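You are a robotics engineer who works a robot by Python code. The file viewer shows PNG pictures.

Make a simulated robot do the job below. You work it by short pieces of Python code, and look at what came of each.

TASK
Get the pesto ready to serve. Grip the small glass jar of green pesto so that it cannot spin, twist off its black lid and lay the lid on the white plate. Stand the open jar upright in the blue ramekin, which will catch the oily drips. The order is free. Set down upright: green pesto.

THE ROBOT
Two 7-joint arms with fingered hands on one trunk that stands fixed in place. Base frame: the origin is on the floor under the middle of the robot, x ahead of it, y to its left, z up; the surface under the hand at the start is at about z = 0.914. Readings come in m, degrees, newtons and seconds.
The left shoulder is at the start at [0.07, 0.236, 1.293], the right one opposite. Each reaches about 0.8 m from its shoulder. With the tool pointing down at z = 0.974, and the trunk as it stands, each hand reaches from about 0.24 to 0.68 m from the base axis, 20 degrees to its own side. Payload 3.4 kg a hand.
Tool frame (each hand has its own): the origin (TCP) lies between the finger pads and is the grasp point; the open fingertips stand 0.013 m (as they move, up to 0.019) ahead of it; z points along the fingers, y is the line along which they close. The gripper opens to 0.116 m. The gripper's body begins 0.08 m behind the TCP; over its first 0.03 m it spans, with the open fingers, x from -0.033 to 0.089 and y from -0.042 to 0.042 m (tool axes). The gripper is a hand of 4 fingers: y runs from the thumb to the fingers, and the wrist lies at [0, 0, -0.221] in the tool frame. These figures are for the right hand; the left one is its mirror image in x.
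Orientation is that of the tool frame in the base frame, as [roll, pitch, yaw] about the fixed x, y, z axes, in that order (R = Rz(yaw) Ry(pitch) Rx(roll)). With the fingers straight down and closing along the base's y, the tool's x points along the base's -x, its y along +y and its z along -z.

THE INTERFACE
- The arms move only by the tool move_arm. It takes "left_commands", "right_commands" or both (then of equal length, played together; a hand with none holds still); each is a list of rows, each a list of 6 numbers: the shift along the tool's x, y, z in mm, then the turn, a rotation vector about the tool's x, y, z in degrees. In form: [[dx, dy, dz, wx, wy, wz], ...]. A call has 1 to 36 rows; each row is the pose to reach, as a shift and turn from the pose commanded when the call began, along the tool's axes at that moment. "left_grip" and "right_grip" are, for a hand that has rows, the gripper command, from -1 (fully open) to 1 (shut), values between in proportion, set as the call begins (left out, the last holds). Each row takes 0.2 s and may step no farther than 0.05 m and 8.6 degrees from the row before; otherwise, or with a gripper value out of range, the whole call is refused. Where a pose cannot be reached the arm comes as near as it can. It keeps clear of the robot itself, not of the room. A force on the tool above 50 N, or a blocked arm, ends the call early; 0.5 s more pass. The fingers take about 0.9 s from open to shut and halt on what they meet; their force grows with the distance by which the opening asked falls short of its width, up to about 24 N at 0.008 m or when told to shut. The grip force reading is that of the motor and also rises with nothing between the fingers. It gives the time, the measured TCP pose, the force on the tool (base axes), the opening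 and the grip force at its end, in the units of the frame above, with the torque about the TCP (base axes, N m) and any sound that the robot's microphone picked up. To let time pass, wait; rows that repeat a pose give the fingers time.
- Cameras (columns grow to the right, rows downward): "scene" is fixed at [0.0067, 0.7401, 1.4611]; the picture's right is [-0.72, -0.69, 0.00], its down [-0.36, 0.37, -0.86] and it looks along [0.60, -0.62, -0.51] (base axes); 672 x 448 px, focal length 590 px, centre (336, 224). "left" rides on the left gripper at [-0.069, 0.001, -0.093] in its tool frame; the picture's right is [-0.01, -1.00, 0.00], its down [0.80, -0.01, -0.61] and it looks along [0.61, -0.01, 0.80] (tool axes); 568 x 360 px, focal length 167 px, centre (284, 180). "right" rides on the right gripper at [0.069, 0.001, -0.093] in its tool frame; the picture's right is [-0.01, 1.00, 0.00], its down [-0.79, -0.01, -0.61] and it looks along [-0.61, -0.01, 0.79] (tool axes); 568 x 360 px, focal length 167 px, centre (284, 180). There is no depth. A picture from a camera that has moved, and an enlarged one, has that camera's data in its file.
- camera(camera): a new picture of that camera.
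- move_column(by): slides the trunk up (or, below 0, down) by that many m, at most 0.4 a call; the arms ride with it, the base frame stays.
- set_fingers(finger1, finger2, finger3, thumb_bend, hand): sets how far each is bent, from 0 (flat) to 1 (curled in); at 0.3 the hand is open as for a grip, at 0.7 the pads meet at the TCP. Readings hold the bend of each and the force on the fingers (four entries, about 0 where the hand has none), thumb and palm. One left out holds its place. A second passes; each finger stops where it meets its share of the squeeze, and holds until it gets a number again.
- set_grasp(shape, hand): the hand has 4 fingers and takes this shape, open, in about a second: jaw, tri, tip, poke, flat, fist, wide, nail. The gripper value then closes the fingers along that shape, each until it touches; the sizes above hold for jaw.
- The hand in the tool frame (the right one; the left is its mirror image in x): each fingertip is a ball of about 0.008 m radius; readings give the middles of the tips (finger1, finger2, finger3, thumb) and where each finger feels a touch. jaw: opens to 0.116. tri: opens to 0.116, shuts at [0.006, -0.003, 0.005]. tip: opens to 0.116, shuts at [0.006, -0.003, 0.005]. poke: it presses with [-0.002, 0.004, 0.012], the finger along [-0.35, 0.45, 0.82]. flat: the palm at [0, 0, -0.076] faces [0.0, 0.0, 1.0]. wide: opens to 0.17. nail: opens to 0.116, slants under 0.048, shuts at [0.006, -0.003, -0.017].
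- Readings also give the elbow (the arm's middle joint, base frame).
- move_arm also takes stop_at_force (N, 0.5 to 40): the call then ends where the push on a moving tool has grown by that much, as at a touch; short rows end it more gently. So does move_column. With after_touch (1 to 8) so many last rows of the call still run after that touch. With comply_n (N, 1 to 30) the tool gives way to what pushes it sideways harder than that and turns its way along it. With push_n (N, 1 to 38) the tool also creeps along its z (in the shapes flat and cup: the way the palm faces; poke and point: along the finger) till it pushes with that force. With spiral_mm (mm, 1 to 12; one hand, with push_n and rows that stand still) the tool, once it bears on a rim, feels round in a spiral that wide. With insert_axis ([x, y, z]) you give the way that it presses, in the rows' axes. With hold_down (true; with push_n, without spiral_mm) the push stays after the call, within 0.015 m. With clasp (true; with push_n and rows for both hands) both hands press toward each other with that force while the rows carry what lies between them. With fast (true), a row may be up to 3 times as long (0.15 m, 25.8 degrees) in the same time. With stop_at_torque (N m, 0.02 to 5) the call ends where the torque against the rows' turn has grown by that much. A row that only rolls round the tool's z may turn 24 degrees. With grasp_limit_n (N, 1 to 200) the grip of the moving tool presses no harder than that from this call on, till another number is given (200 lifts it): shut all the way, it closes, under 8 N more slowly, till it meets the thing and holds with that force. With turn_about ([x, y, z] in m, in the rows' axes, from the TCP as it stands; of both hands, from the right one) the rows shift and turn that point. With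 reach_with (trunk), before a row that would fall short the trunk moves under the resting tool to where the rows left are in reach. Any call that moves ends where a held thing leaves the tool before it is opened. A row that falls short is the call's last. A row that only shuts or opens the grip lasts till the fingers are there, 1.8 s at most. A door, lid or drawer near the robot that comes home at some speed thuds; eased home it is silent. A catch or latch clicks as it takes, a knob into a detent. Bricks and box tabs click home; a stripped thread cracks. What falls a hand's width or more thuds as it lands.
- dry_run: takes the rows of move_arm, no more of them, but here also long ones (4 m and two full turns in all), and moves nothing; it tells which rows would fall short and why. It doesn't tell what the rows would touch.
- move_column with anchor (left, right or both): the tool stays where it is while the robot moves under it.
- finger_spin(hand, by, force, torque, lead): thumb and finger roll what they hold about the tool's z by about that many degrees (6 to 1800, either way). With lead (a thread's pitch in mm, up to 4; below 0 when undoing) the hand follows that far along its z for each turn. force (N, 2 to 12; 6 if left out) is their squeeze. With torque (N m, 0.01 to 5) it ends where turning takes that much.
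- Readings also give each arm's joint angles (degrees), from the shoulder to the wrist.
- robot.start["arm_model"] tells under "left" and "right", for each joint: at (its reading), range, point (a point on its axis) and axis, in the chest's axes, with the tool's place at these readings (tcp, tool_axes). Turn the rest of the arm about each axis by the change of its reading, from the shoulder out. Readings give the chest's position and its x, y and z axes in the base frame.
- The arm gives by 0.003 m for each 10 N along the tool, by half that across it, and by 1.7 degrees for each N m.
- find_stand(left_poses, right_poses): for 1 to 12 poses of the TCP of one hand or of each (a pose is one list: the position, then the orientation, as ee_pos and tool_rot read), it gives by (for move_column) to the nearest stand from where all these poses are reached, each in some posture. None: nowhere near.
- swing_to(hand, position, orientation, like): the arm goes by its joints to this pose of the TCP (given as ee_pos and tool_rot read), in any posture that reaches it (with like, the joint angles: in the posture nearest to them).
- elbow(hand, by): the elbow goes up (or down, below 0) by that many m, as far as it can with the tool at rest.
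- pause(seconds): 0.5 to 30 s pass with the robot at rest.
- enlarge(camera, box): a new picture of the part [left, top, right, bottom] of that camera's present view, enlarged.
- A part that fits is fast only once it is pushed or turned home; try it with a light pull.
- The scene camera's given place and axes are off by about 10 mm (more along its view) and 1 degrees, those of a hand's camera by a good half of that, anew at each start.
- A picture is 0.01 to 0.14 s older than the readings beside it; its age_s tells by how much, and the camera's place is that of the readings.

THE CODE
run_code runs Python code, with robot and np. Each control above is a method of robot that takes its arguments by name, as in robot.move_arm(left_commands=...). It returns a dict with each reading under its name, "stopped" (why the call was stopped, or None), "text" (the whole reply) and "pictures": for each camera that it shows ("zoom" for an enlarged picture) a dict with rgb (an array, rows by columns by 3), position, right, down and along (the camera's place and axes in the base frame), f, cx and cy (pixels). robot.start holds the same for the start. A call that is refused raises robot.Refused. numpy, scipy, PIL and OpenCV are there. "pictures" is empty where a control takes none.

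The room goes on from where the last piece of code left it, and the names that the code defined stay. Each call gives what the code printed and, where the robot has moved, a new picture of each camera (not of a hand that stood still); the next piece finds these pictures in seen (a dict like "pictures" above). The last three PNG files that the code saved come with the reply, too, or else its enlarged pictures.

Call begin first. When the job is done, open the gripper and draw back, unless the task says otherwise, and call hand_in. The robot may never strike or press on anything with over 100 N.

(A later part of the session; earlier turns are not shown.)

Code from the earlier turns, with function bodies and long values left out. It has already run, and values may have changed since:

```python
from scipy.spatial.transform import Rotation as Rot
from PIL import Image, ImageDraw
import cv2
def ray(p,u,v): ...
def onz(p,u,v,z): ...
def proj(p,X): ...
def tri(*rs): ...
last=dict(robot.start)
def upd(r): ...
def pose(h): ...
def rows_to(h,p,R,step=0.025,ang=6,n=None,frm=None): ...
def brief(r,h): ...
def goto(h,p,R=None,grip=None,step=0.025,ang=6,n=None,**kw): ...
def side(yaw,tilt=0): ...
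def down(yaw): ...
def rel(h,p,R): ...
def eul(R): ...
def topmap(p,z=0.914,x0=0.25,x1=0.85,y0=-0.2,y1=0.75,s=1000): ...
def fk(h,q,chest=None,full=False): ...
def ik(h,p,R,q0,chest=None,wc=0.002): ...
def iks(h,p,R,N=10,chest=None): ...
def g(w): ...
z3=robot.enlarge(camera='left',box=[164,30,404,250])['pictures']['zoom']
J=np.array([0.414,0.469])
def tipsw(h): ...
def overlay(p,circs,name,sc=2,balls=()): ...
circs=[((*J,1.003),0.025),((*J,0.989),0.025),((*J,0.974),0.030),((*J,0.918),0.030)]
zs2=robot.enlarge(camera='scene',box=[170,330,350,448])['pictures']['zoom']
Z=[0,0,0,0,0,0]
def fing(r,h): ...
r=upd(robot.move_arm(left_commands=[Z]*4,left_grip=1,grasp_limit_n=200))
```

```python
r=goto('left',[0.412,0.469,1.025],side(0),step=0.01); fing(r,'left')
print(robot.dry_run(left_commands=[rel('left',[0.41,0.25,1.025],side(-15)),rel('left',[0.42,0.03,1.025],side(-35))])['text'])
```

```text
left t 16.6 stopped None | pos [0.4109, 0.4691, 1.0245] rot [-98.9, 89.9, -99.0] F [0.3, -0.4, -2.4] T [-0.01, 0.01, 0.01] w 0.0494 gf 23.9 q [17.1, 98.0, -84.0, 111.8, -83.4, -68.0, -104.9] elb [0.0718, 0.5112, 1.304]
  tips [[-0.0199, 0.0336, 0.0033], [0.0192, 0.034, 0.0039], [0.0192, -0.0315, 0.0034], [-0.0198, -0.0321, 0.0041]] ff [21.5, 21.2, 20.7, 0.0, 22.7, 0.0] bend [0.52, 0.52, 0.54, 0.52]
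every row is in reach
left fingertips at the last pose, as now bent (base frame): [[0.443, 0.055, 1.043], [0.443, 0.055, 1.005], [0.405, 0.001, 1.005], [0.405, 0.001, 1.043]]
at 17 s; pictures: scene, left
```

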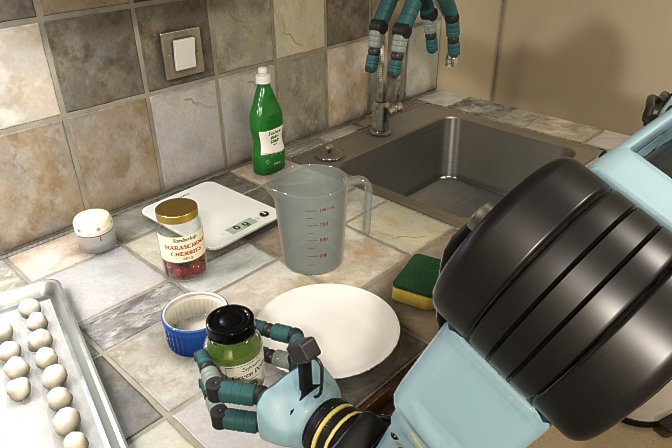

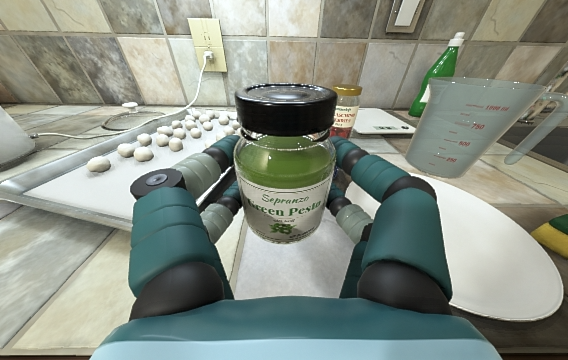

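```python
r=goto('left',[0.42,0.03,1.025],side(-35),step=0.02); fing(r,'left')
r=goto('right',[0.44,0.03,1.19],down(0),step=0.015)
```

```text
left t 21.6 stopped None | pos [0.4199, 0.0281, 1.0239] rot [-111.1, 89.9, -146.2] F [0.0, -0.2, -2.7] T [-0.04, -0.03, -0.01] w 0.0491 gf 23.8 q [24.4, 51.6, -82.0, 123.4, -73.5, -42.8, -160.1] elb [0.1516, 0.4332, 1.1181]
  tips [[-0.0187, 0.0332, 0.0041], [0.0188, 0.0326, 0.0043], [0.0192, -0.0315, 0.0034], [-0.0198, -0.0321, 0.0041]] ff [20.9, 20.8, 20.3, 0.0, 21.7, 0.1] bend [0.53, 0.53, 0.54, 0.53]
right t 24.1 stopped None | pos [0.4408, 0.0299, 1.1918] rot [-180.0, 0.0, -180.0] F [1.1, 0.0, 0.1] T [0.04, 0.02, 0.02] w 0.1161 gf 0.0 q [112.8, 9.9, -95.4, 84.1, -67.7, 91.0, 163.4] elb [0.3254, -0.2563, 1.3985]
at 24 s; pictures: scene, right, left
```

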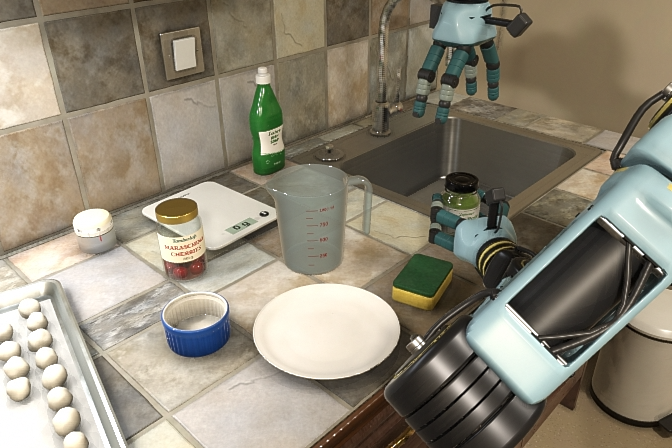

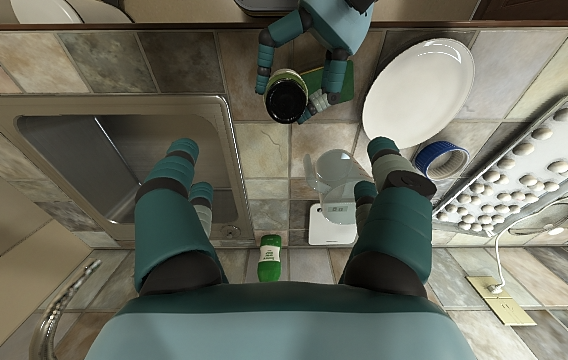

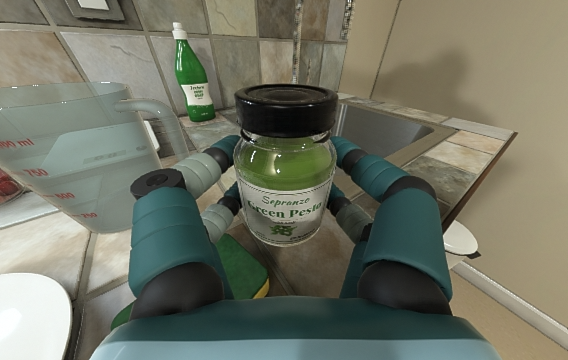

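```python
pl,Rl=pose('left')
LID=pl+Rl.apply([-0.051,0.0005,0.002]); print(LID)
r=goto('right',[LID[0],LID[1],1.105],down(0),grip=g(0.075),step=0.01,stop_at_force=6); fing(r,'right')
zr2=robot.enlarge(camera='right',box=[184,70,384,230])['pictures']['zoom']
zl2=robot.enlarge(camera='left',box=[164,0,404,170])['pictures']['zoom']
circs=[(LID,0.024),(LID-[0,0,0.014],0.024)]
overlay(zr2,circs,'o1.png',balls=tipsw('right'))
overlay(zl2,circs,'o2.png',balls=tipsw('right'))
zs2=robot.enlarge(camera='scene',box=[390,120,570,260])['pictures']['zoom']
overlay(zs2,circs,'o3.png',sc=1,balls=tipsw('right'))
```

```text
[0.422  0.0279 1.075 ]
right t 28.1 stopped None | pos [0.4184, 0.0278, 1.104] rot [-180.0, 0.0, -180.0] F [-0.8, 0.0, -0.7] T [0.01, 0.0, 0.0] w 0.0747 gf 0.0 q [106.4, 11.7, -101.4, 94.1, -74.6, 81.1, 169.5] elb [0.3357, -0.2648, 1.3667]
  tips [[0.0188, 0.0443, 0.0045], [-0.0192, 0.0444, 0.0052], [-0.0191, -0.046, 0.0046], [0.0193, -0.046, 0.0046]] ff [0.0, 0.0, 0.0, 0.0, 0.0, 0.0] bend [0.44, 0.44, 0.44, 0.45]
at 28 s; pictures: scene, right, o1.png, o2.png, o3.png
```

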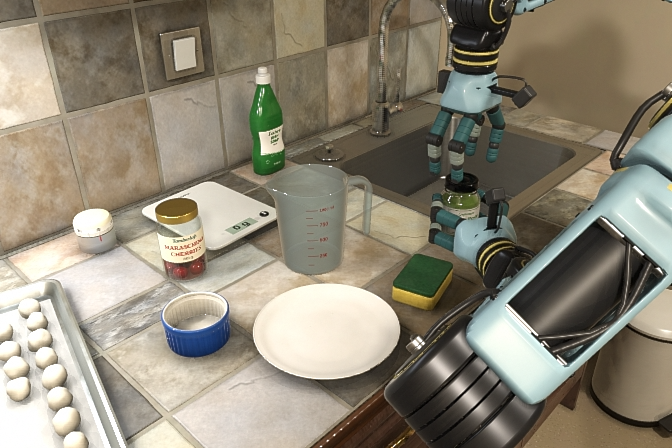

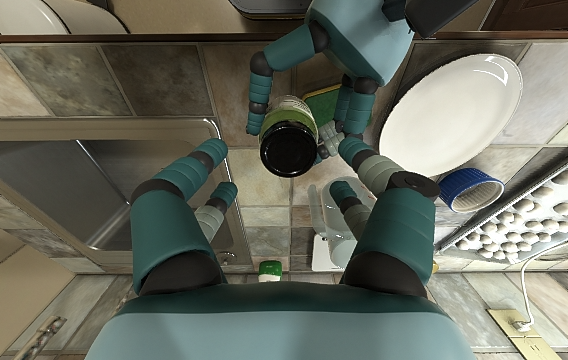

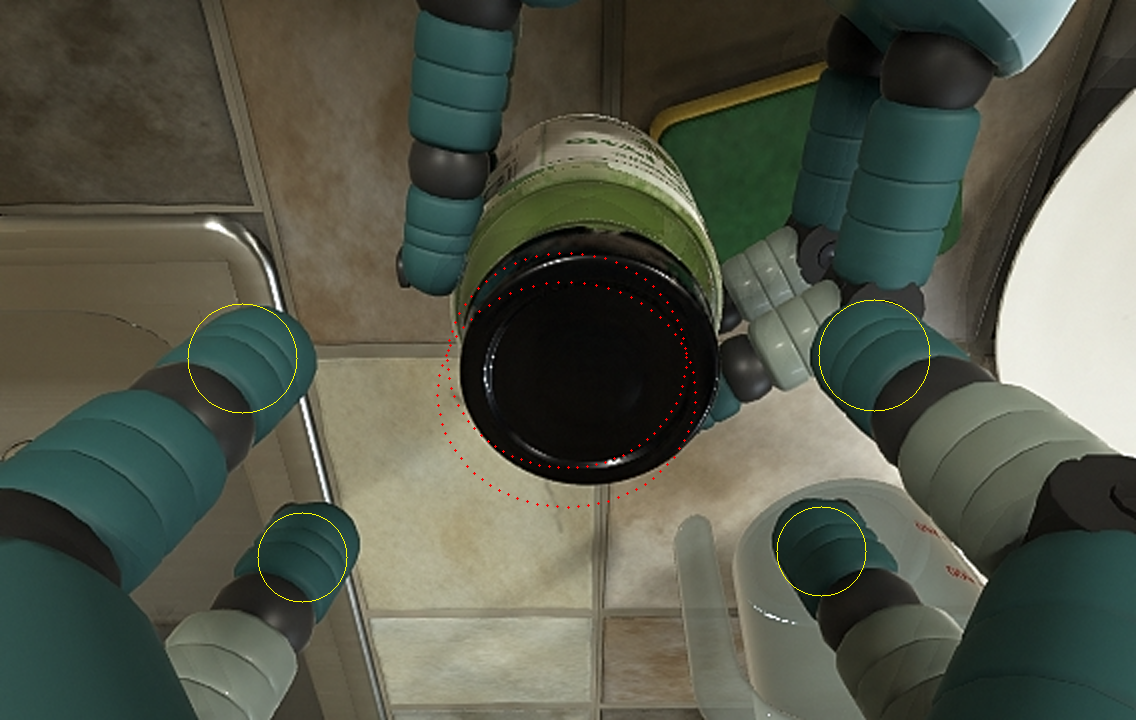

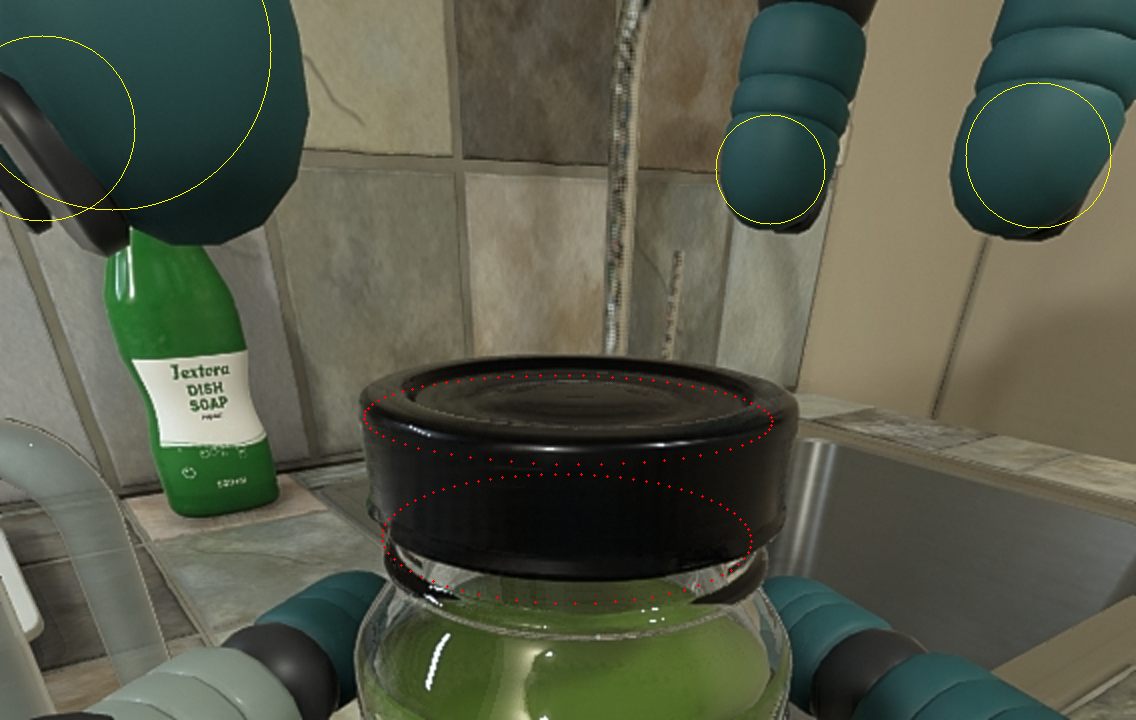

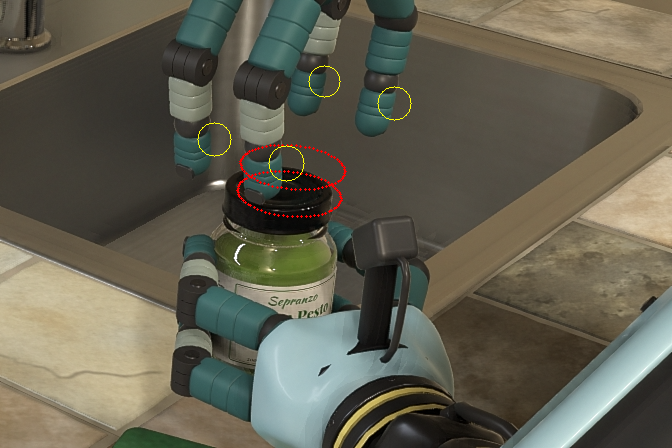

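```python
r=goto('right',[0.4195,0.029,1.0745],down(0),step=0.006,stop_at_force=4); fing(r,'right')
def look(tag=''):
    zr2=robot.enlarge(camera='right',box=[184,70,384,250])['pictures']['zoom']
    zl2=robot.enlarge(camera='left',box=[164,20,404,190])['pictures']['zoom']
    zs2=robot.enlarge(camera='scene',box=[390,120,570,260])['pictures']['zoom']
    return zr2,zl2,zs2
_=look()
```

```text
right t 29.7 stopped None | pos [0.4212, 0.0279, 1.0743] rot [-179.9, 0.0, -180.0] F [0.4, 0.5, 0.1] T [0.02, 0.03, 0.0] w 0.0747 gf 0.1 q [103.7, 11.0, -103.8, 93.8, -77.2, 78.3, 169.9] elb [0.3384, -0.2589, 1.352]
  tips [[0.0188, 0.0443, 0.0045], [-0.0192, 0.0444, 0.0052], [-0.0191, -0.046, 0.0046], [0.0193, -0.046, 0.0046]] ff [0.0, 0.2, 0.0, 0.0, 0.0, 0.0] bend [0.44, 0.44, 0.44, 0.45]
at 30 s; pictures: scene, right, 039_zoom.png, 040_zoom.png, 041_zoom.png
```

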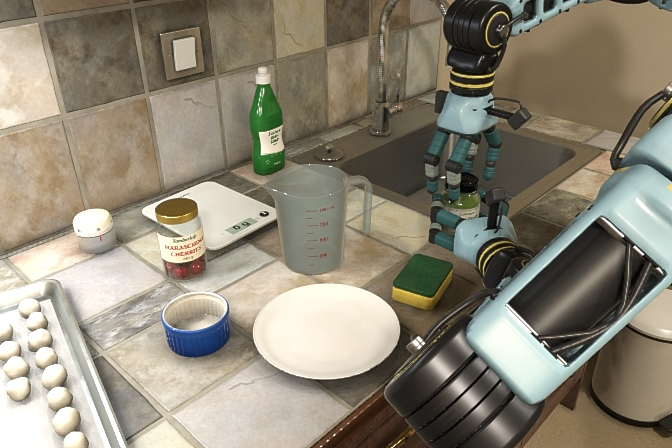

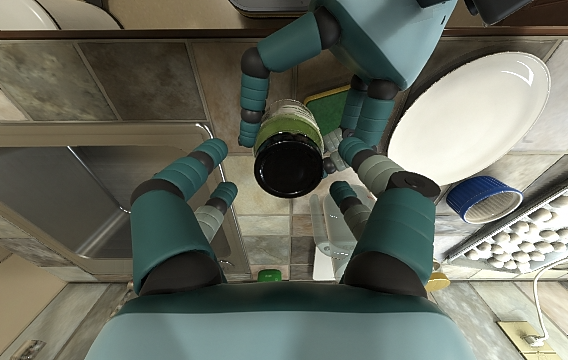

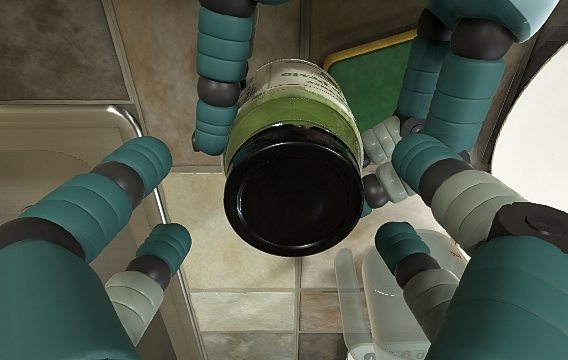

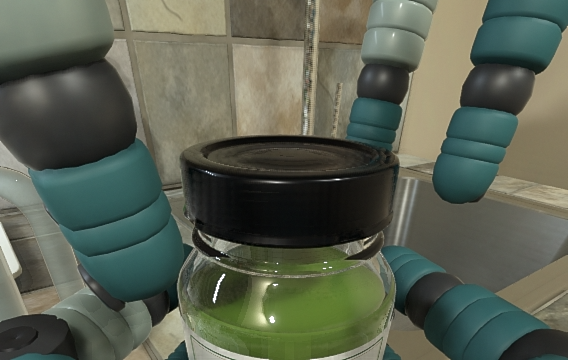

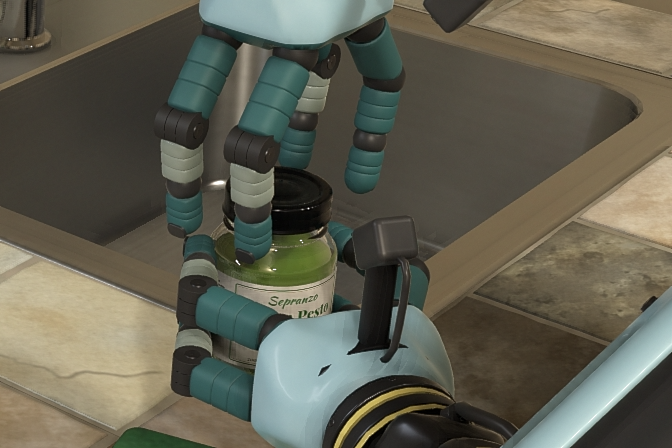

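```python
r=upd(robot.move_arm(right_commands=[[3,3.3,0,0,0,0]]*2)); brief(r,'right')
r=upd(robot.move_arm(right_commands=[Z]*3,right_grip=1,grasp_limit_n=4)); brief(r,'right'); fing(r,'right'); print(r.get('right_touch')); brief(r,'left')
_=look()
```

```text
right t 30.7 stopped None | pos [0.4191, 0.0308, 1.0746] rot [-180.0, 0.0, -180.0] F [-0.5, -0.2, 0.3] T [-0.03, -0.01, 0.01] w 0.0747 gf 0.0 q [103.7, 10.6, -103.7, 94.0, -77.2, 78.2, 170.5] elb [0.339, -0.2597, 1.3524]
right t 33.2 stopped None | pos [0.4191, 0.0307, 1.0746] rot [-180.0, 0.0, -180.0] F [0.3, 0.5, 0.4] T [0.0, 0.0, -0.06] w 0.0354 gf 3.4 q [103.7, 10.6, -103.7, 94.0, -77.2, 78.2, 170.6] elb [0.339, -0.2597, 1.3524]
  tips [[0.0194, 0.026, 0.0047], [-0.0194, 0.0258, 0.0053], [-0.0193, -0.0235, 0.0053], [0.0186, -0.0253, 0.0038]] ff [3.2, 3.0, 2.9, 0.0, 3.0, 0.0] bend [0.58, 0.58, 0.59, 0.57]
[[0.0164, 0.0206, 0.0054], [-0.0134, 0.0218, 0.0046], [-0.0157, -0.0188, 0.0051], [0.015, -0.02, 0.0041]]
left t 33.2 stopped None | pos [0.4207, 0.0294, 1.0257] rot [-126.4, 89.9, -161.5] F [-0.9, -0.5, -2.6] T [-0.03, 0.01, 0.06] w 0.0491 gf 24.3 q [25.7, 51.8, -83.5, 123.3, -73.3, -43.5, -159.5] elb [0.1545, 0.4354, 1.1221]
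at 33 s; pictures: scene, right, left, 045_zoom.png, 046_zoom.png, 047_zoom.png
```

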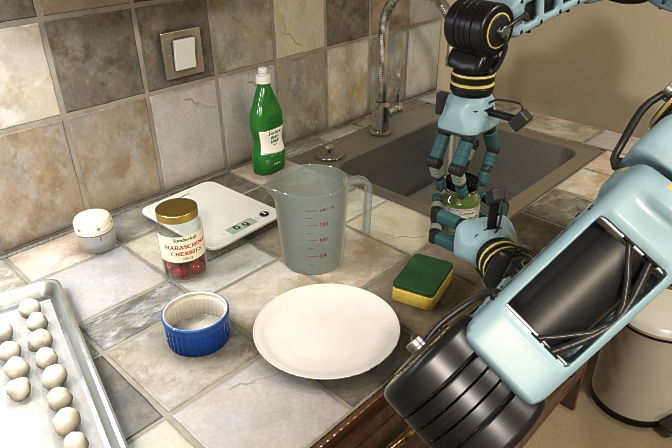

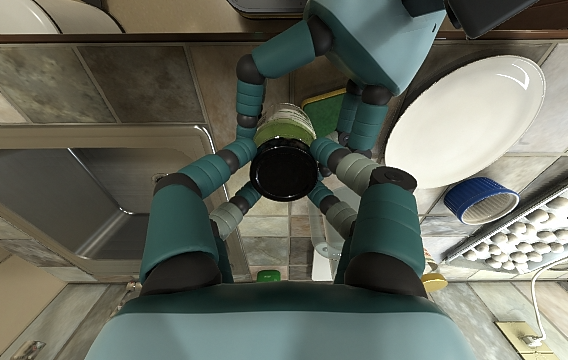

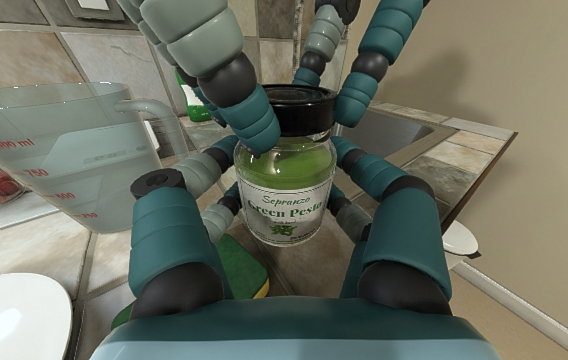

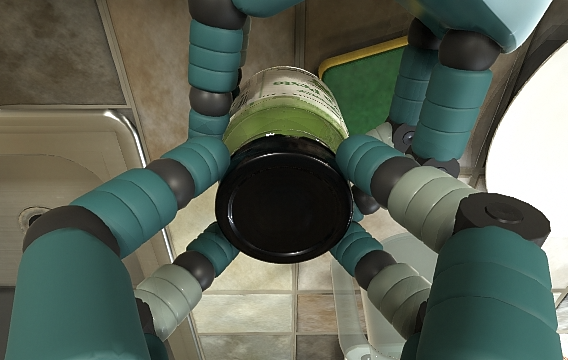

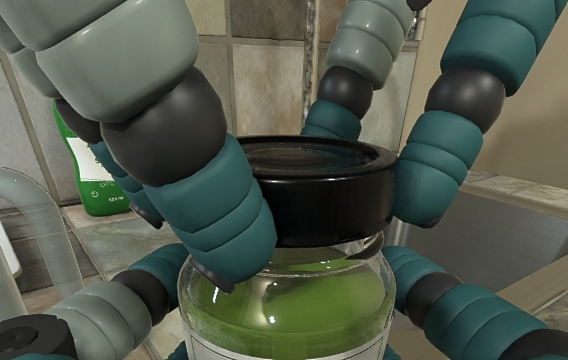

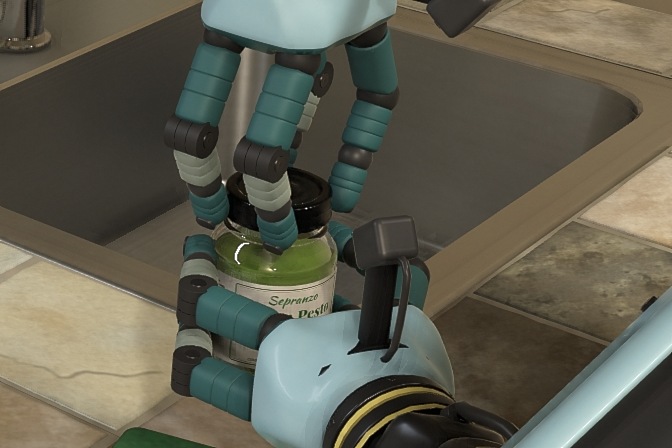

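```python
def both(r):
    for h in('right','left'):
        print('  ',h,'pos',r[h+'_ee_pos'],'rot',r[h+'_tool_rot'],'F',r[h+'_contact_force'],'T',r[h+'_wrist_torque'],'w',r[h+'_width'],'ff',r[h+'_finger forces'],'q7',r[h+'_joint angles'][6])
    print('   stopped',r['stopped'],[l for l in r['text'].split('\n') if 'sound' in l or 'hear' in l or 'micro' in l])
r=upd(robot.move_arm(right_commands=[Z]*4,right_grip=1,grasp_limit_n=200)); both(r); fing(r,'right')
for i in range(4):
    r=upd(robot.move_arm(right_commands=[[0,0,0,0,0,-2.5*(k+1)] for k in range(2)],stop_at_torque=2.0)); both(r)
_=look()
```

```text
right pos [0.4191, 0.0306, 1.0743] rot [179.9, 0.0, 179.8] F [0.0, 0.3, 0.0] T [0.03, -0.02, -0.13] w 0.0333 ff [23.7, 23.0, 23.5, 0.0, 21.8, 0.0] q7 170.7
   left pos [0.4207, 0.0295, 1.0259] rot [-103.4, 89.8, -138.4] F [-0.4, 0.4, -1.2] T [-0.04, -0.03, 0.12] w 0.0491 ff [20.8, 20.7, 22.3, 0.1, 20.3, 0.1] q7 -159.6
   stopped None []
  tips [[0.0192, 0.0238, 0.0042], [-0.0189, 0.0233, 0.0038], [-0.0186, -0.0221, 0.0043], [0.02, -0.0218, 0.003]] ff [23.7, 23.0, 23.5, 0.0, 21.8, 0.0] bend [0.59, 0.6, 0.6, 0.58]
   right pos [0.4188, 0.0307, 1.0742] rot [179.8, -0.1, -175.6] F [2.5, 0.5, 0.0] T [0.06, -0.05, -0.47] w 0.0328 ff [24.1, 26.1, 22.4, 0.0, 28.1, 0.0] q7 166.2
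   left pos [0.4204, 0.0297, 1.0257] rot [-106.0, 89.8, -140.4] F [-2.3, -0.6, -0.5] T [-0.06, 0.0, 0.48] w 0.0491 ff [20.7, 20.8, 25.4, 0.1, 21.0, 0.1] q7 -160.2
   stopped None []
   right pos [0.4194, 0.0306, 1.0745] rot [179.9, 0.1, -171.0] F [0.8, 1.4, -0.1] T [0.09, 0.01, -0.48] w 0.0328 ff [24.4, 26.2, 21.3, 0.0, 28.6, 0.0] q7 161.6
   left pos [0.4208, 0.0296, 1.0259] rot [-117.4, 89.9, -151.7] F [-0.6, -1.7, -0.3] T [-0.03, 0.02, 0.49] w 0.0489 ff [20.7, 20.8, 25.3, 0.0, 21.1, 0.1] q7 -160.4
   stopped None []
   right pos [0.4191, 0.031, 1.0748] rot [179.8, 0.0, -165.8] F [0.9, -0.4, -0.4] T [-0.02, 0.02, -0.38] w 0.0328 ff [23.6, 26.4, 25.0, 0.1, 28.9, 0.0] q7 156.5
   left pos [0.4207, 0.0298, 1.026] rot [-114.6, 89.8, -149.1] F [-0.2, 0.2, 1.1] T [-0.05, -0.01, 0.39] w 0.0489 ff [21.1, 21.3, 24.7, 0.0, 20.6, 0.0] q7 -160.1
   stopped None []
   right pos [0.4191, 0.0307, 1.0747] rot [179.6, -0.1, -160.6] F [1.1, 0.4, -0.5] T [0.03, -0.02, -0.26] w 0.0332 ff [23.8, 25.9, 25.5, 0.1, 27.2, 0.1] q7 151.3
   left pos [0.4207, 0.0295, 1.0258] rot [-135.1, 90.0, -169.8] F [-1.1, -0.5, 0.3] T [-0.01, 0.01, 0.24] w 0.0489 ff [21.2, 21.4, 24.6, 0.0, 20.4, 0.0] q7 -160.1
   stopped None []
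at 39 s; pictures: scene, right, left, 054_zoom.png, 055_zoom.png, 056_zoom.png
```

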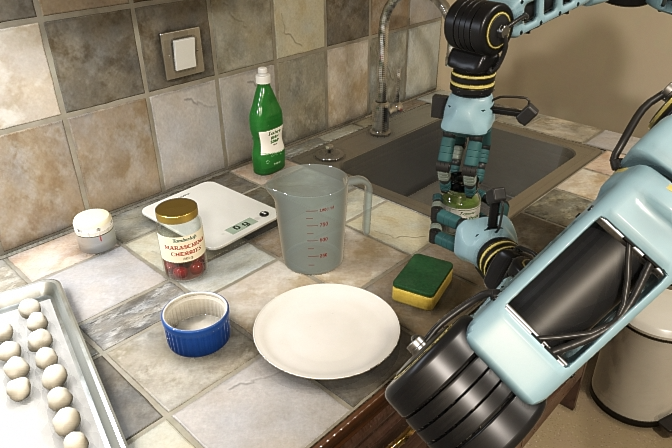

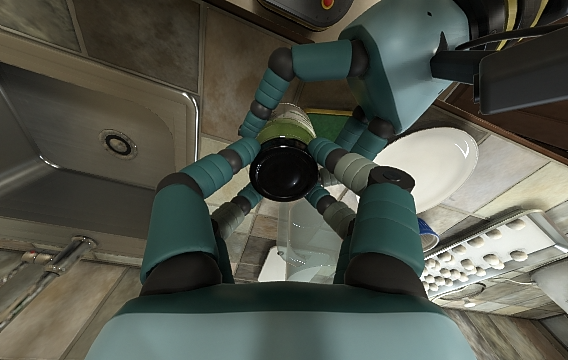

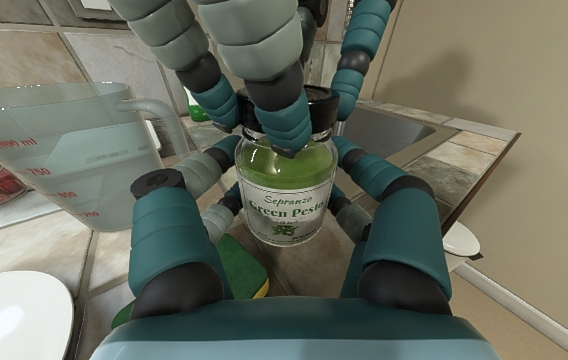

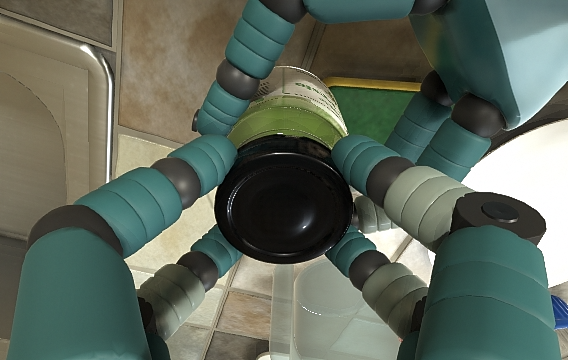

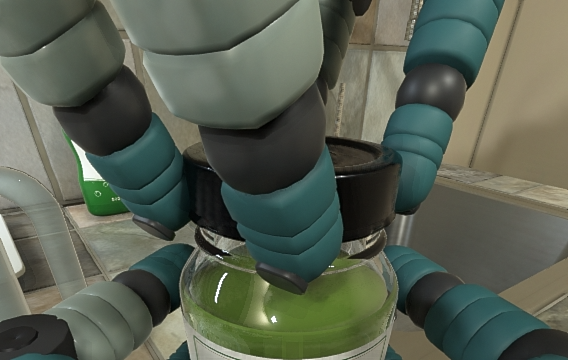

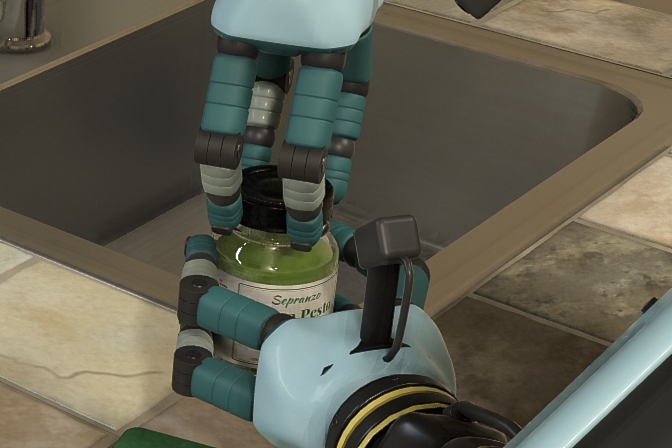

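```python
turned=20
def turn(deg,up,n=4):
    global turned
    r=upd(robot.move_arm(right_commands=[[0,0,-up*(k+1)/n,0,0,-deg*(k+1)/n] for k in range(n)]+[[0,0,-up,0,0,-deg]]*2,stop_at_torque=1.0))
    turned+=deg
    print(turned,'R pos',r['right_ee_pos'],'rot',r['right_tool_rot'],'F',r.get('right_mean force',r['right_contact_force']),'T',r['right_wrist_torque'],'w',r['right_width'],'q7',r['right_joint angles'][6],'| L F',r.get('left_mean force',r['left_contact_force']),r['stopped'])
    return r
for i in range(4):
    r=turn(30,0.3)
    F=np.array(r.get('right_mean force',r['right_contact_force']))
    if r['stopped'] or np.linalg.norm(F)>7: break
print(r['text'])
_=look()
```

```text
50 R pos [0.4175, 0.0323, 1.0744] rot [179.7, 0.3, -130.2] F [-0.5, 0.95, -1.02] T [0.01, 0.03, -0.04] w 0.0332 q7 121.2 | L F [0.38, -0.71, 1.51] None
80 R pos [0.4168, 0.0328, 1.0755] rot [179.8, 0.3, -100.1] F [0.49, 2.15, -0.27] T [0.05, 0.0, -0.03] w 0.0332 q7 91.4 | L F [-0.35, -1.65, 0.64] None
110 R pos [0.4175, 0.0331, 1.0759] rot [179.8, 0.2, -70.4] F [-1.55, 0.93, -0.23] T [0.13, 0.07, -0.02] w 0.0332 q7 61.6 | L F [1.52, -1.08, 1.02] None
140 R pos [0.4175, 0.0335, 1.0757] rot [180.0, 0.3, -40.2] F [-0.75, 2.09, -1.19] T [0.09, 0.08, -0.02] w 0.0332 q7 31.8 | L F [0.72, -2.06, 1.93] None
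clock: 46.2
left_ee_pos: [0.4207, 0.0287, 1.0251]
left_tool_rot: [-130.9, 89.9, -165.9]
left_contact_force: [0.8, -1.4, 1.3]
left_mean force: [0.72, -2.06, 1.93]
left_wrist_torque: [0.02, 0.0, 0.0]
left_width: 0.0488
left_grasp_force: 24.2
left_shape: jaw
left_bend: [0.53, 0.53, 0.54, 0.53]
left_finger forces: [21.5, 21.9, 24.0, 0.0, 20.7, 0.1]
left_fingertips: [[-0.0187, 0.0332, 0.0041], [0.0187, 0.0324, 0.0039], [0.0192, -0.0315, 0.0034], [-0.0184, -0.0315, 0.0046]]
left_touch: [[-0.0181, 0.0284, 0.0033], [0.0188, 0.0275, 0.0032], [0.0182, -0.0276, 0.0033], [-0.0194, -0.0282, 0.0032]]
left_joint angles: [25.8, 51.8, -83.5, 123.4, -73.1, -43.6, -159.7]
left_elbow: [0.1584, 0.4325, 1.123]
right_ee_pos: [0.4175, 0.0335, 1.0757]
right_tool_rot: [180.0, 0.3, -40.2]
right_contact_force: [-1.2, 2.6, -1.4]
right_mean force: [-0.75, 2.09, -1.19]
right_wrist_torque: [0.09, 0.08, -0.02]
right_width: 0.0332
right_grasp_force: 23.3
right_shape: jaw
right_bend: [0.59, 0.6, 0.6, 0.58]
right_finger forces: [24.7, 24.5, 27.0, 0.0, 25.6, 0.1]
right_fingertips: [[0.0189, 0.0237, 0.0038], [-0.0189, 0.0233, 0.0038], [-0.0186, -0.0221, 0.0043], [0.0194, -0.0228, 0.0038]]
right_touch: [[0.0154, 0.0198, 0.0034], [-0.0147, 0.0205, 0.0043], [-0.0164, -0.018, 0.0037], [0.0162, -0.0201, 0.0026]]
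right_joint angles: [97.3, 11.8, -96.8, 94.1, -83.1, 84.1, 31.8]
right_elbow: [0.3409, -0.2647, 1.324]
right joints allow a turn about the tool's z of: [140.0, -200.0]
trunk travel left (down, up): [-0.8, 0.14]
chest position: [0.0029, 0.0013, 1.294]
chest axes: [[1.0, 0.0, -0.0026], [0.0, 1.0, -0.0008], [0.0026, 0.0008, 1.0]]
at 46 s; pictures: scene, right, left, 062_zoom.png, 063_zoom.png, 064_zoom.png
```

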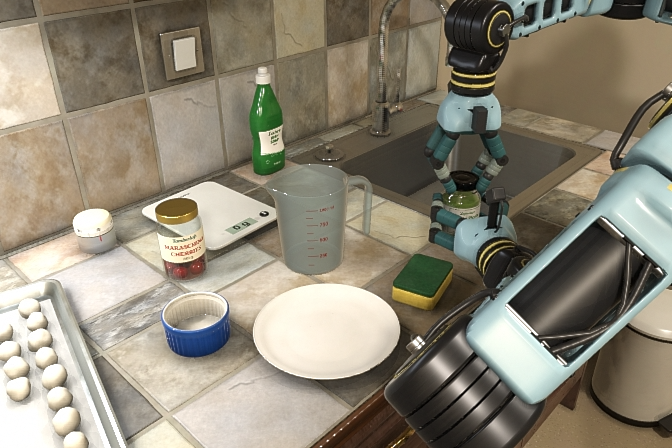

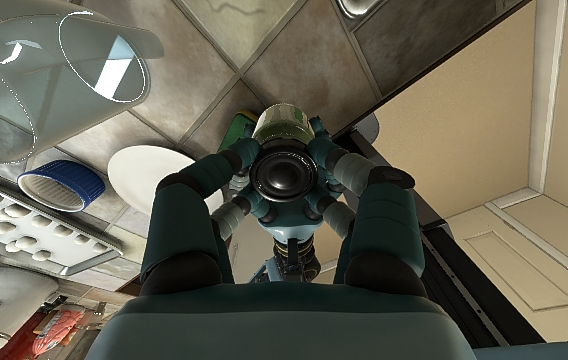

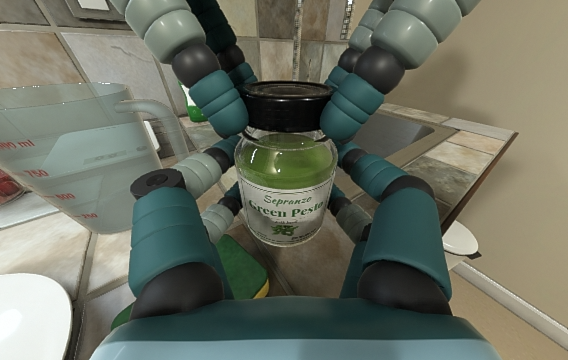

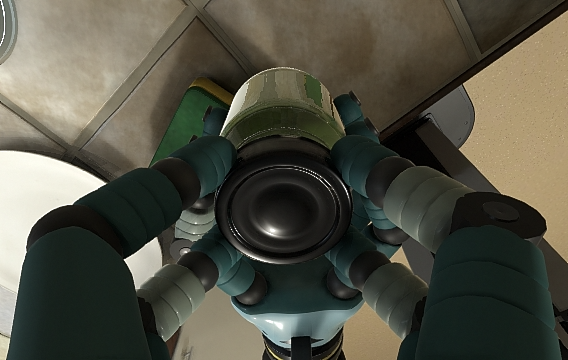

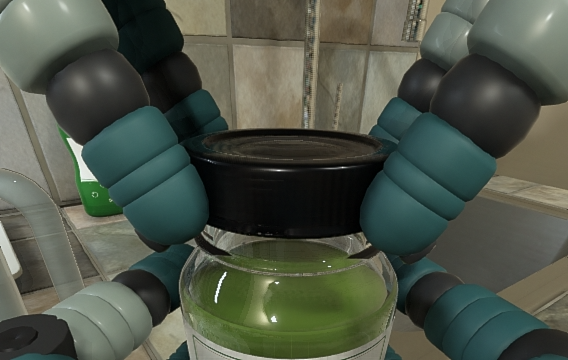

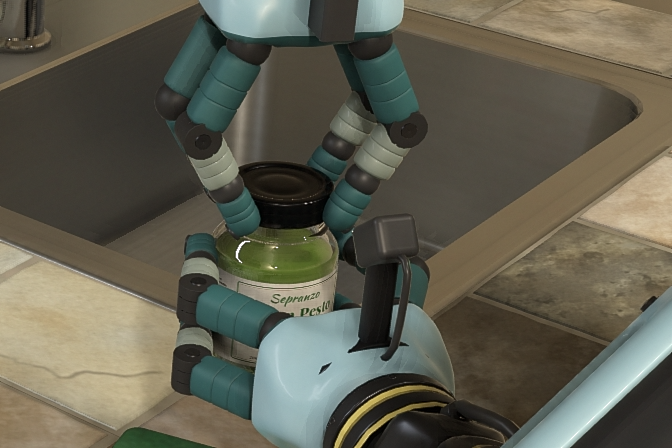

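```python
for i in range(6):
    r=turn(30,0.25)
    F=np.array(r.get('right_mean force',r['right_contact_force']))
    if r['stopped'] or np.linalg.norm(F)>8: break
_=look()
```

```text
170 R pos [0.418, 0.034, 1.076] rot [180.0, 0.3, -9.7] F [-2.62, 0.52, -0.24] T [0.11, 0.1, -0.04] w 0.0332 q7 1.1 | L F [2.54, -0.36, 0.98] None
200 R pos [0.4178, 0.0328, 1.0763] rot [-179.8, 0.4, 20.1] F [-3.28, 0.54, -4.36] T [0.09, 0.16, -0.08] w 0.0332 q7 -28.6 | L F [3.27, -0.26, 1.16] None
230 R pos [0.4173, 0.0326, 1.0765] rot [-179.7, 0.1, 50.1] F [-2.59, -0.31, -3.77] T [0.0, 0.09, -0.06] w 0.0332 q7 -58.5 | L F [2.71, 0.38, 0.93] None
260 R pos [0.4188, 0.0323, 1.0769] rot [-179.7, -0.2, 79.8] F [-3.71, 0.15, -3.77] T [0.0, 0.19, -0.04] w 0.0332 q7 -88.2 | L F [3.21, 0.25, 1.13] None
290 R pos [0.4188, 0.0325, 1.0773] rot [-180.0, 0.0, 110.1] F [-2.66, -1.36, 0.43] T [-0.03, 0.04, 0.0] w 0.0332 q7 -118.3 | L F [2.36, 1.22, -3.04] None
320 R pos [0.4177, 0.0317, 1.0782] rot [-179.7, -0.1, 139.9] F [-0.92, -0.77, -0.13] T [-0.01, 0.02, 0.0] w 0.0332 q7 -148.2 | L F [1.03, 0.32, -2.48] None
at 57 s; pictures: scene, right, left, 072_zoom.png, 073_zoom.png, 074_zoom.png
```

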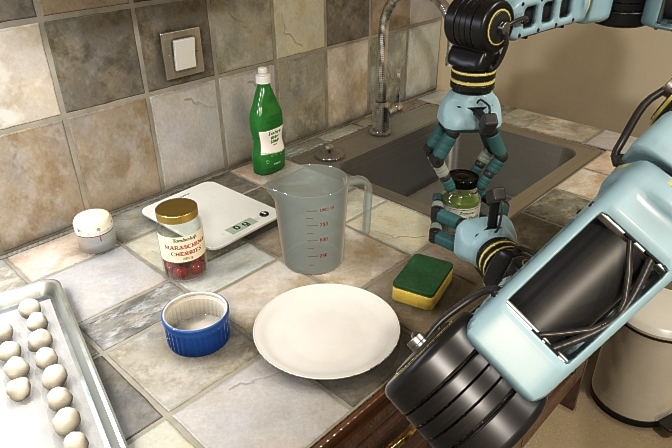

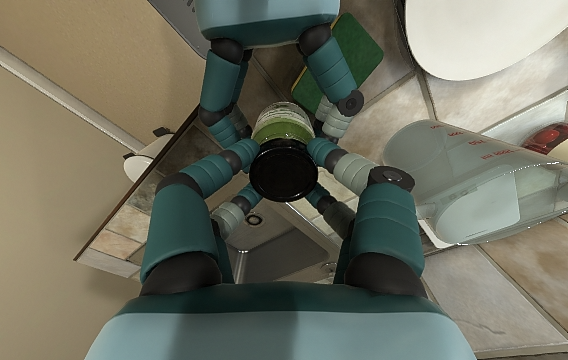

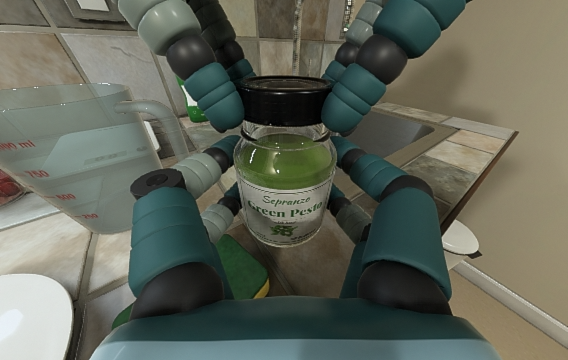

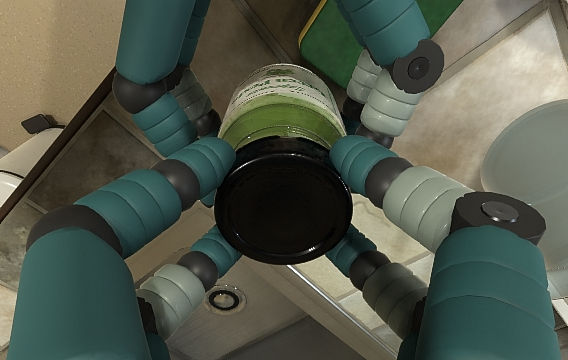

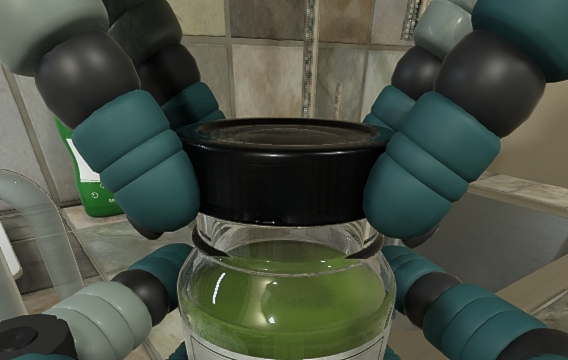

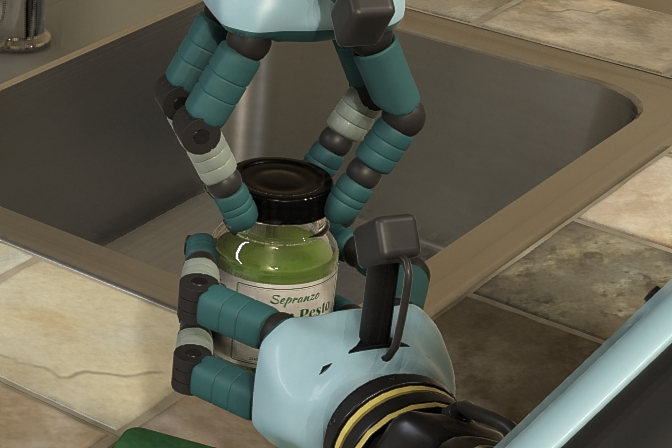

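```python
r=upd(robot.move_arm(right_commands=[[0,0,-1.5*(k+1),0,0,0] for k in range(10)],stop_at_force=5)); both(r)
if not r['stopped']:
    r=upd(robot.move_arm(right_commands=[[0,0,-7*(k+1),0,0,0] for k in range(8)],stop_at_force=5)); both(r)
_=look()
```

```text
right pos [0.4188, 0.0322, 1.0901] rot [-179.8, -0.1, 139.9] F [0.0, -0.1, 0.1] T [-0.07, 0.0, 0.03] w 0.0329 ff [26.1, 25.0, 27.3, 0.0, 27.2, 0.0] q7 -148.4
   left pos [0.42, 0.0291, 1.0243] rot [117.0, 89.8, 81.9] F [0.4, -0.4, -2.7] T [0.01, -0.02, 0.02] w 0.0489 ff [21.6, 23.0, 23.5, 0.1, 21.6, 0.0] q7 -159.3
   stopped None []
   right pos [0.42, 0.0318, 1.1466] rot [-179.8, -0.1, 139.9] F [0.4, 0.1, 0.4] T [0.03, -0.01, -0.02] w 0.0329 ff [26.3, 25.2, 27.3, 0.0, 27.0, 0.0] q7 -149.0
   left pos [0.4199, 0.0291, 1.0243] rot [116.1, 89.7, 80.9] F [0.6, 0.8, -2.4] T [-0.01, -0.01, 0.01] w 0.0489 ff [21.6, 23.0, 23.5, 0.0, 21.5, 0.0] q7 -159.3
   stopped None []
at 63 s; pictures: scene, right, left, 078_zoom.png, 079_zoom.png, 080_zoom.png
```

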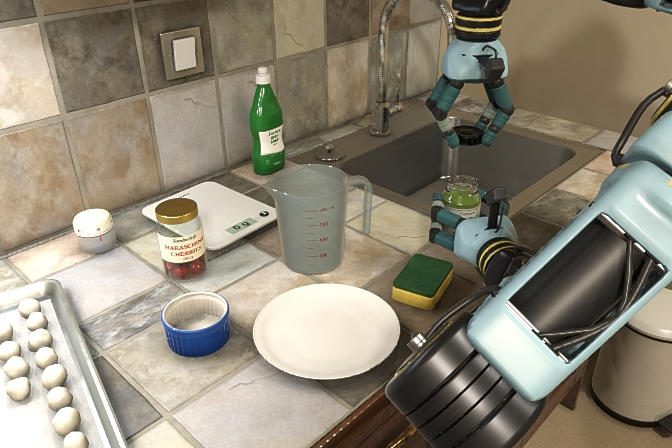

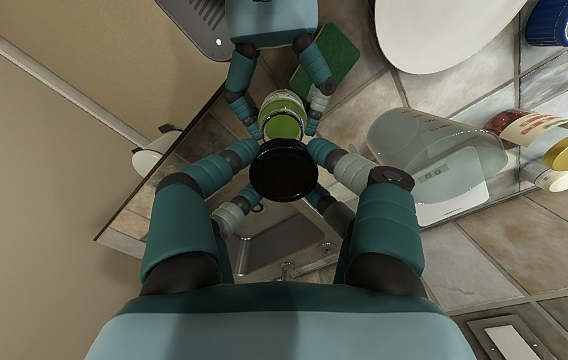

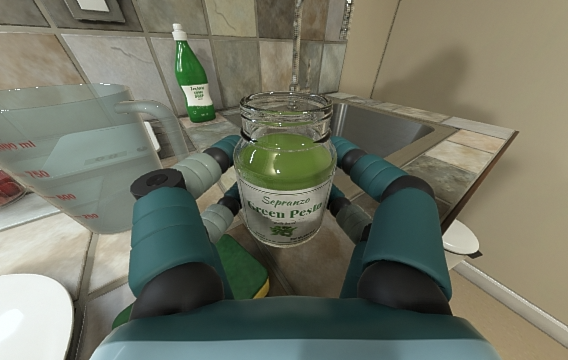

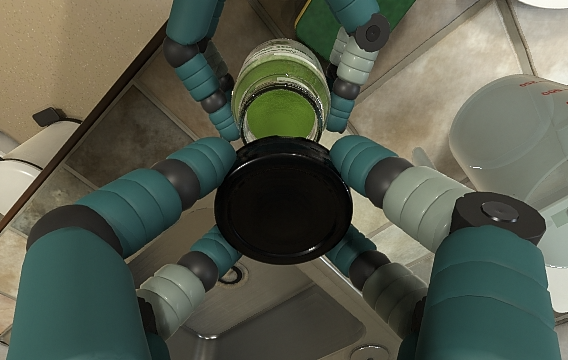

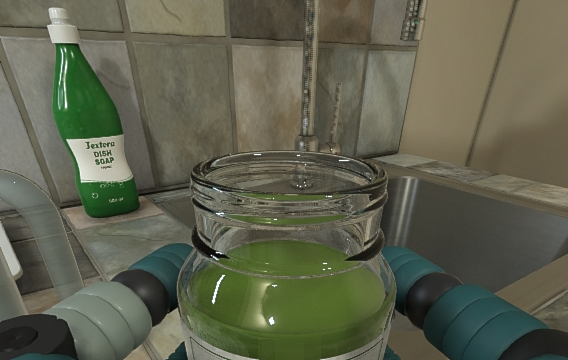

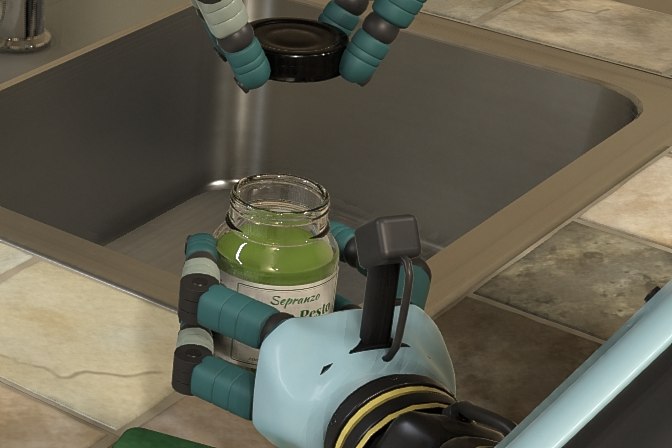

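```python
sh=np.array([0.07,-0.236])
PL=np.array([0.447,0.298])
for off in (0.0,0.035):
    d=np.array([0.3,0.954]); c=PL-d*off
    for tilt in (0,10,20,30):
        ax=np.array([d[1],-d[0],0])
        R=Rot.from_rotvec(ax*np.radians(tilt))*down(90)
        out=robot.find_stand(right_poses=[[float(c[0]),float(c[1]),0.935]+eul(R)])
        q,e,er,pts=ik('right',np.array([*c,0.935]),R,np.array([95,-15,-100,40,-80,80,60.]),chest=[0.003,0.002,1.2])
        print(off,tilt,np.round(R.apply([0,0,1]),2),out['text'][:150].replace('\n',' '),'| own ik',round(e,3),round(er,1),np.round(q))
```

```text
0.0 0 [ 0.  0. -1.] by: None | own ik 0.056 16.8 [  82.  -23.  -90.   53. -100.   71.   77.]
0.0 10 [ 0.05  0.17 -0.98] by: None | own ik 0.04 11.4 [  80.  -23.  -90.   53. -101.   66.   76.]
0.0 20 [ 0.1   0.33 -0.94] by: None | own ik 0.023 6.3 [  79.  -23.  -90.   52. -102.   61.   76.]
0.0 30 [ 0.15  0.48 -0.87] by: None | own ik 0.006 1.5 [  77.  -23.  -90.   52. -104.   55.   76.]
0.035 0 [ 0.  0. -1.] by: None | own ik 0.039 12.0 [ 82. -23. -90.  53. -99.  76.  76.]
0.035 10 [ 0.05  0.17 -0.98] by: None | own ik 0.022 6.6 [  81.  -23.  -90.   53. -100.   71.   76.]
0.035 20 [ 0.1   0.33 -0.94] by: None | own ik 0.005 1.4 [  80.  -23.  -90.   52. -101.   66.   76.]
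0.035 30 [ 0.15  0.48 -0.87] by: -0.1 | own ik 0.0 0.0 [  79.  -16.  -92.   63. -104.   57.   81.]
at 63 s; pictures: scene
```

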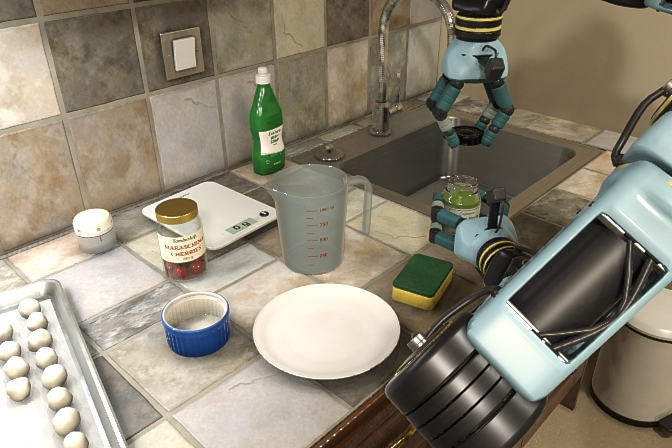

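```python
def smooth(h,p,R,n,**kw):
    row=np.array(rel(h,p,R)); s_=(1-np.cos(np.pi*np.arange(1,n+1)/n))/2
    r=upd(robot.move_arm(**{h+'_commands':[list(map(float,row*a)) for a in s_]},**kw)); brief(r,h); return r
print(robot.dry_run(left_commands=[rel('left',[0.412,0.469,1.02],side(0))])['text'][:100])
r=smooth('left',[0.412,0.469,1.02],side(0),34)
r=smooth('left',[0.412,0.469,0.960],side(0),10)
```

```text
every row is in reach
left fingertips at the last pose, as now bent (base frame): [[0.416, 0.502, 1.
left t 70.7 stopped None | pos [0.412, 0.4694, 1.0197] rot [-173.1, 89.5, -173.1] F [0.0, -0.2, -2.1] T [-0.02, -0.01, 0.0] w 0.0487 gf 24.1 q [13.5, 96.7, -80.8, 110.2, -83.4, -67.9, -104.7] elb [0.0734, 0.5129, 1.299]
left t 73.3 stopped None | pos [0.4129, 0.4685, 0.959] rot [-28.6, 89.7, -28.5] F [0.1, -0.4, -2.2] T [0.02, -0.02, 0.03] w 0.0487 gf 23.6 q [11.7, 84.3, -81.6, 97.0, -86.1, -70.8, -103.5] elb [0.0879, 0.5031, 1.2406]
at 73 s; pictures: scene, left
```

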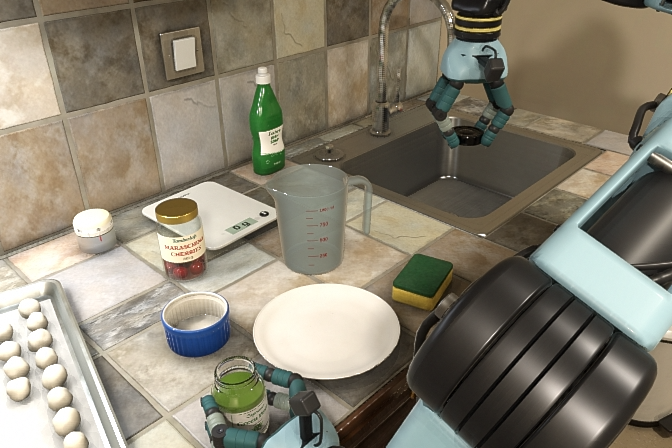

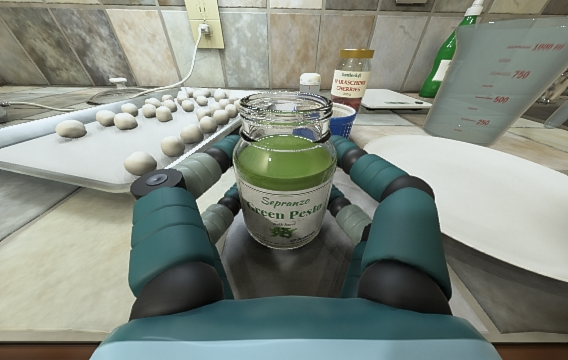

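```python
r=upd(robot.move_arm(left_commands=[[1.0*(k+1),0,0,0,0,0] for k in range(13)],stop_at_force=3)); brief(r,'left')
r=upd(robot.pause(seconds=0.6)); print(r.get('left_mean force'),r['left_contact_force'],r['left_wrist_torque'])
```

```text
left t 76.2 stopped stopped in row 12 (left hand): the force on the tool changed by as much as was asked; the commanded pose now lies on the row's line, as far along as the tool got | pos [0.4132, 0.4684, 0.9503] rot [-22.0, 89.6, -21.7] F [-0.6, -0.1, 1.0] T [-0.01, -0.08, -0.01] w 0.0482 gf 23.7 q [11.4, 82.5, -81.6, 95.0, -86.5, -71.0, -103.2] elb [0.0871, 0.5015, 1.2325]
[-0.17, -0.4, 0.46] [-0.9, 0.1, 0.1] [0.01, -0.07, 0.01]
at 77 s; pictures: scene, left
```

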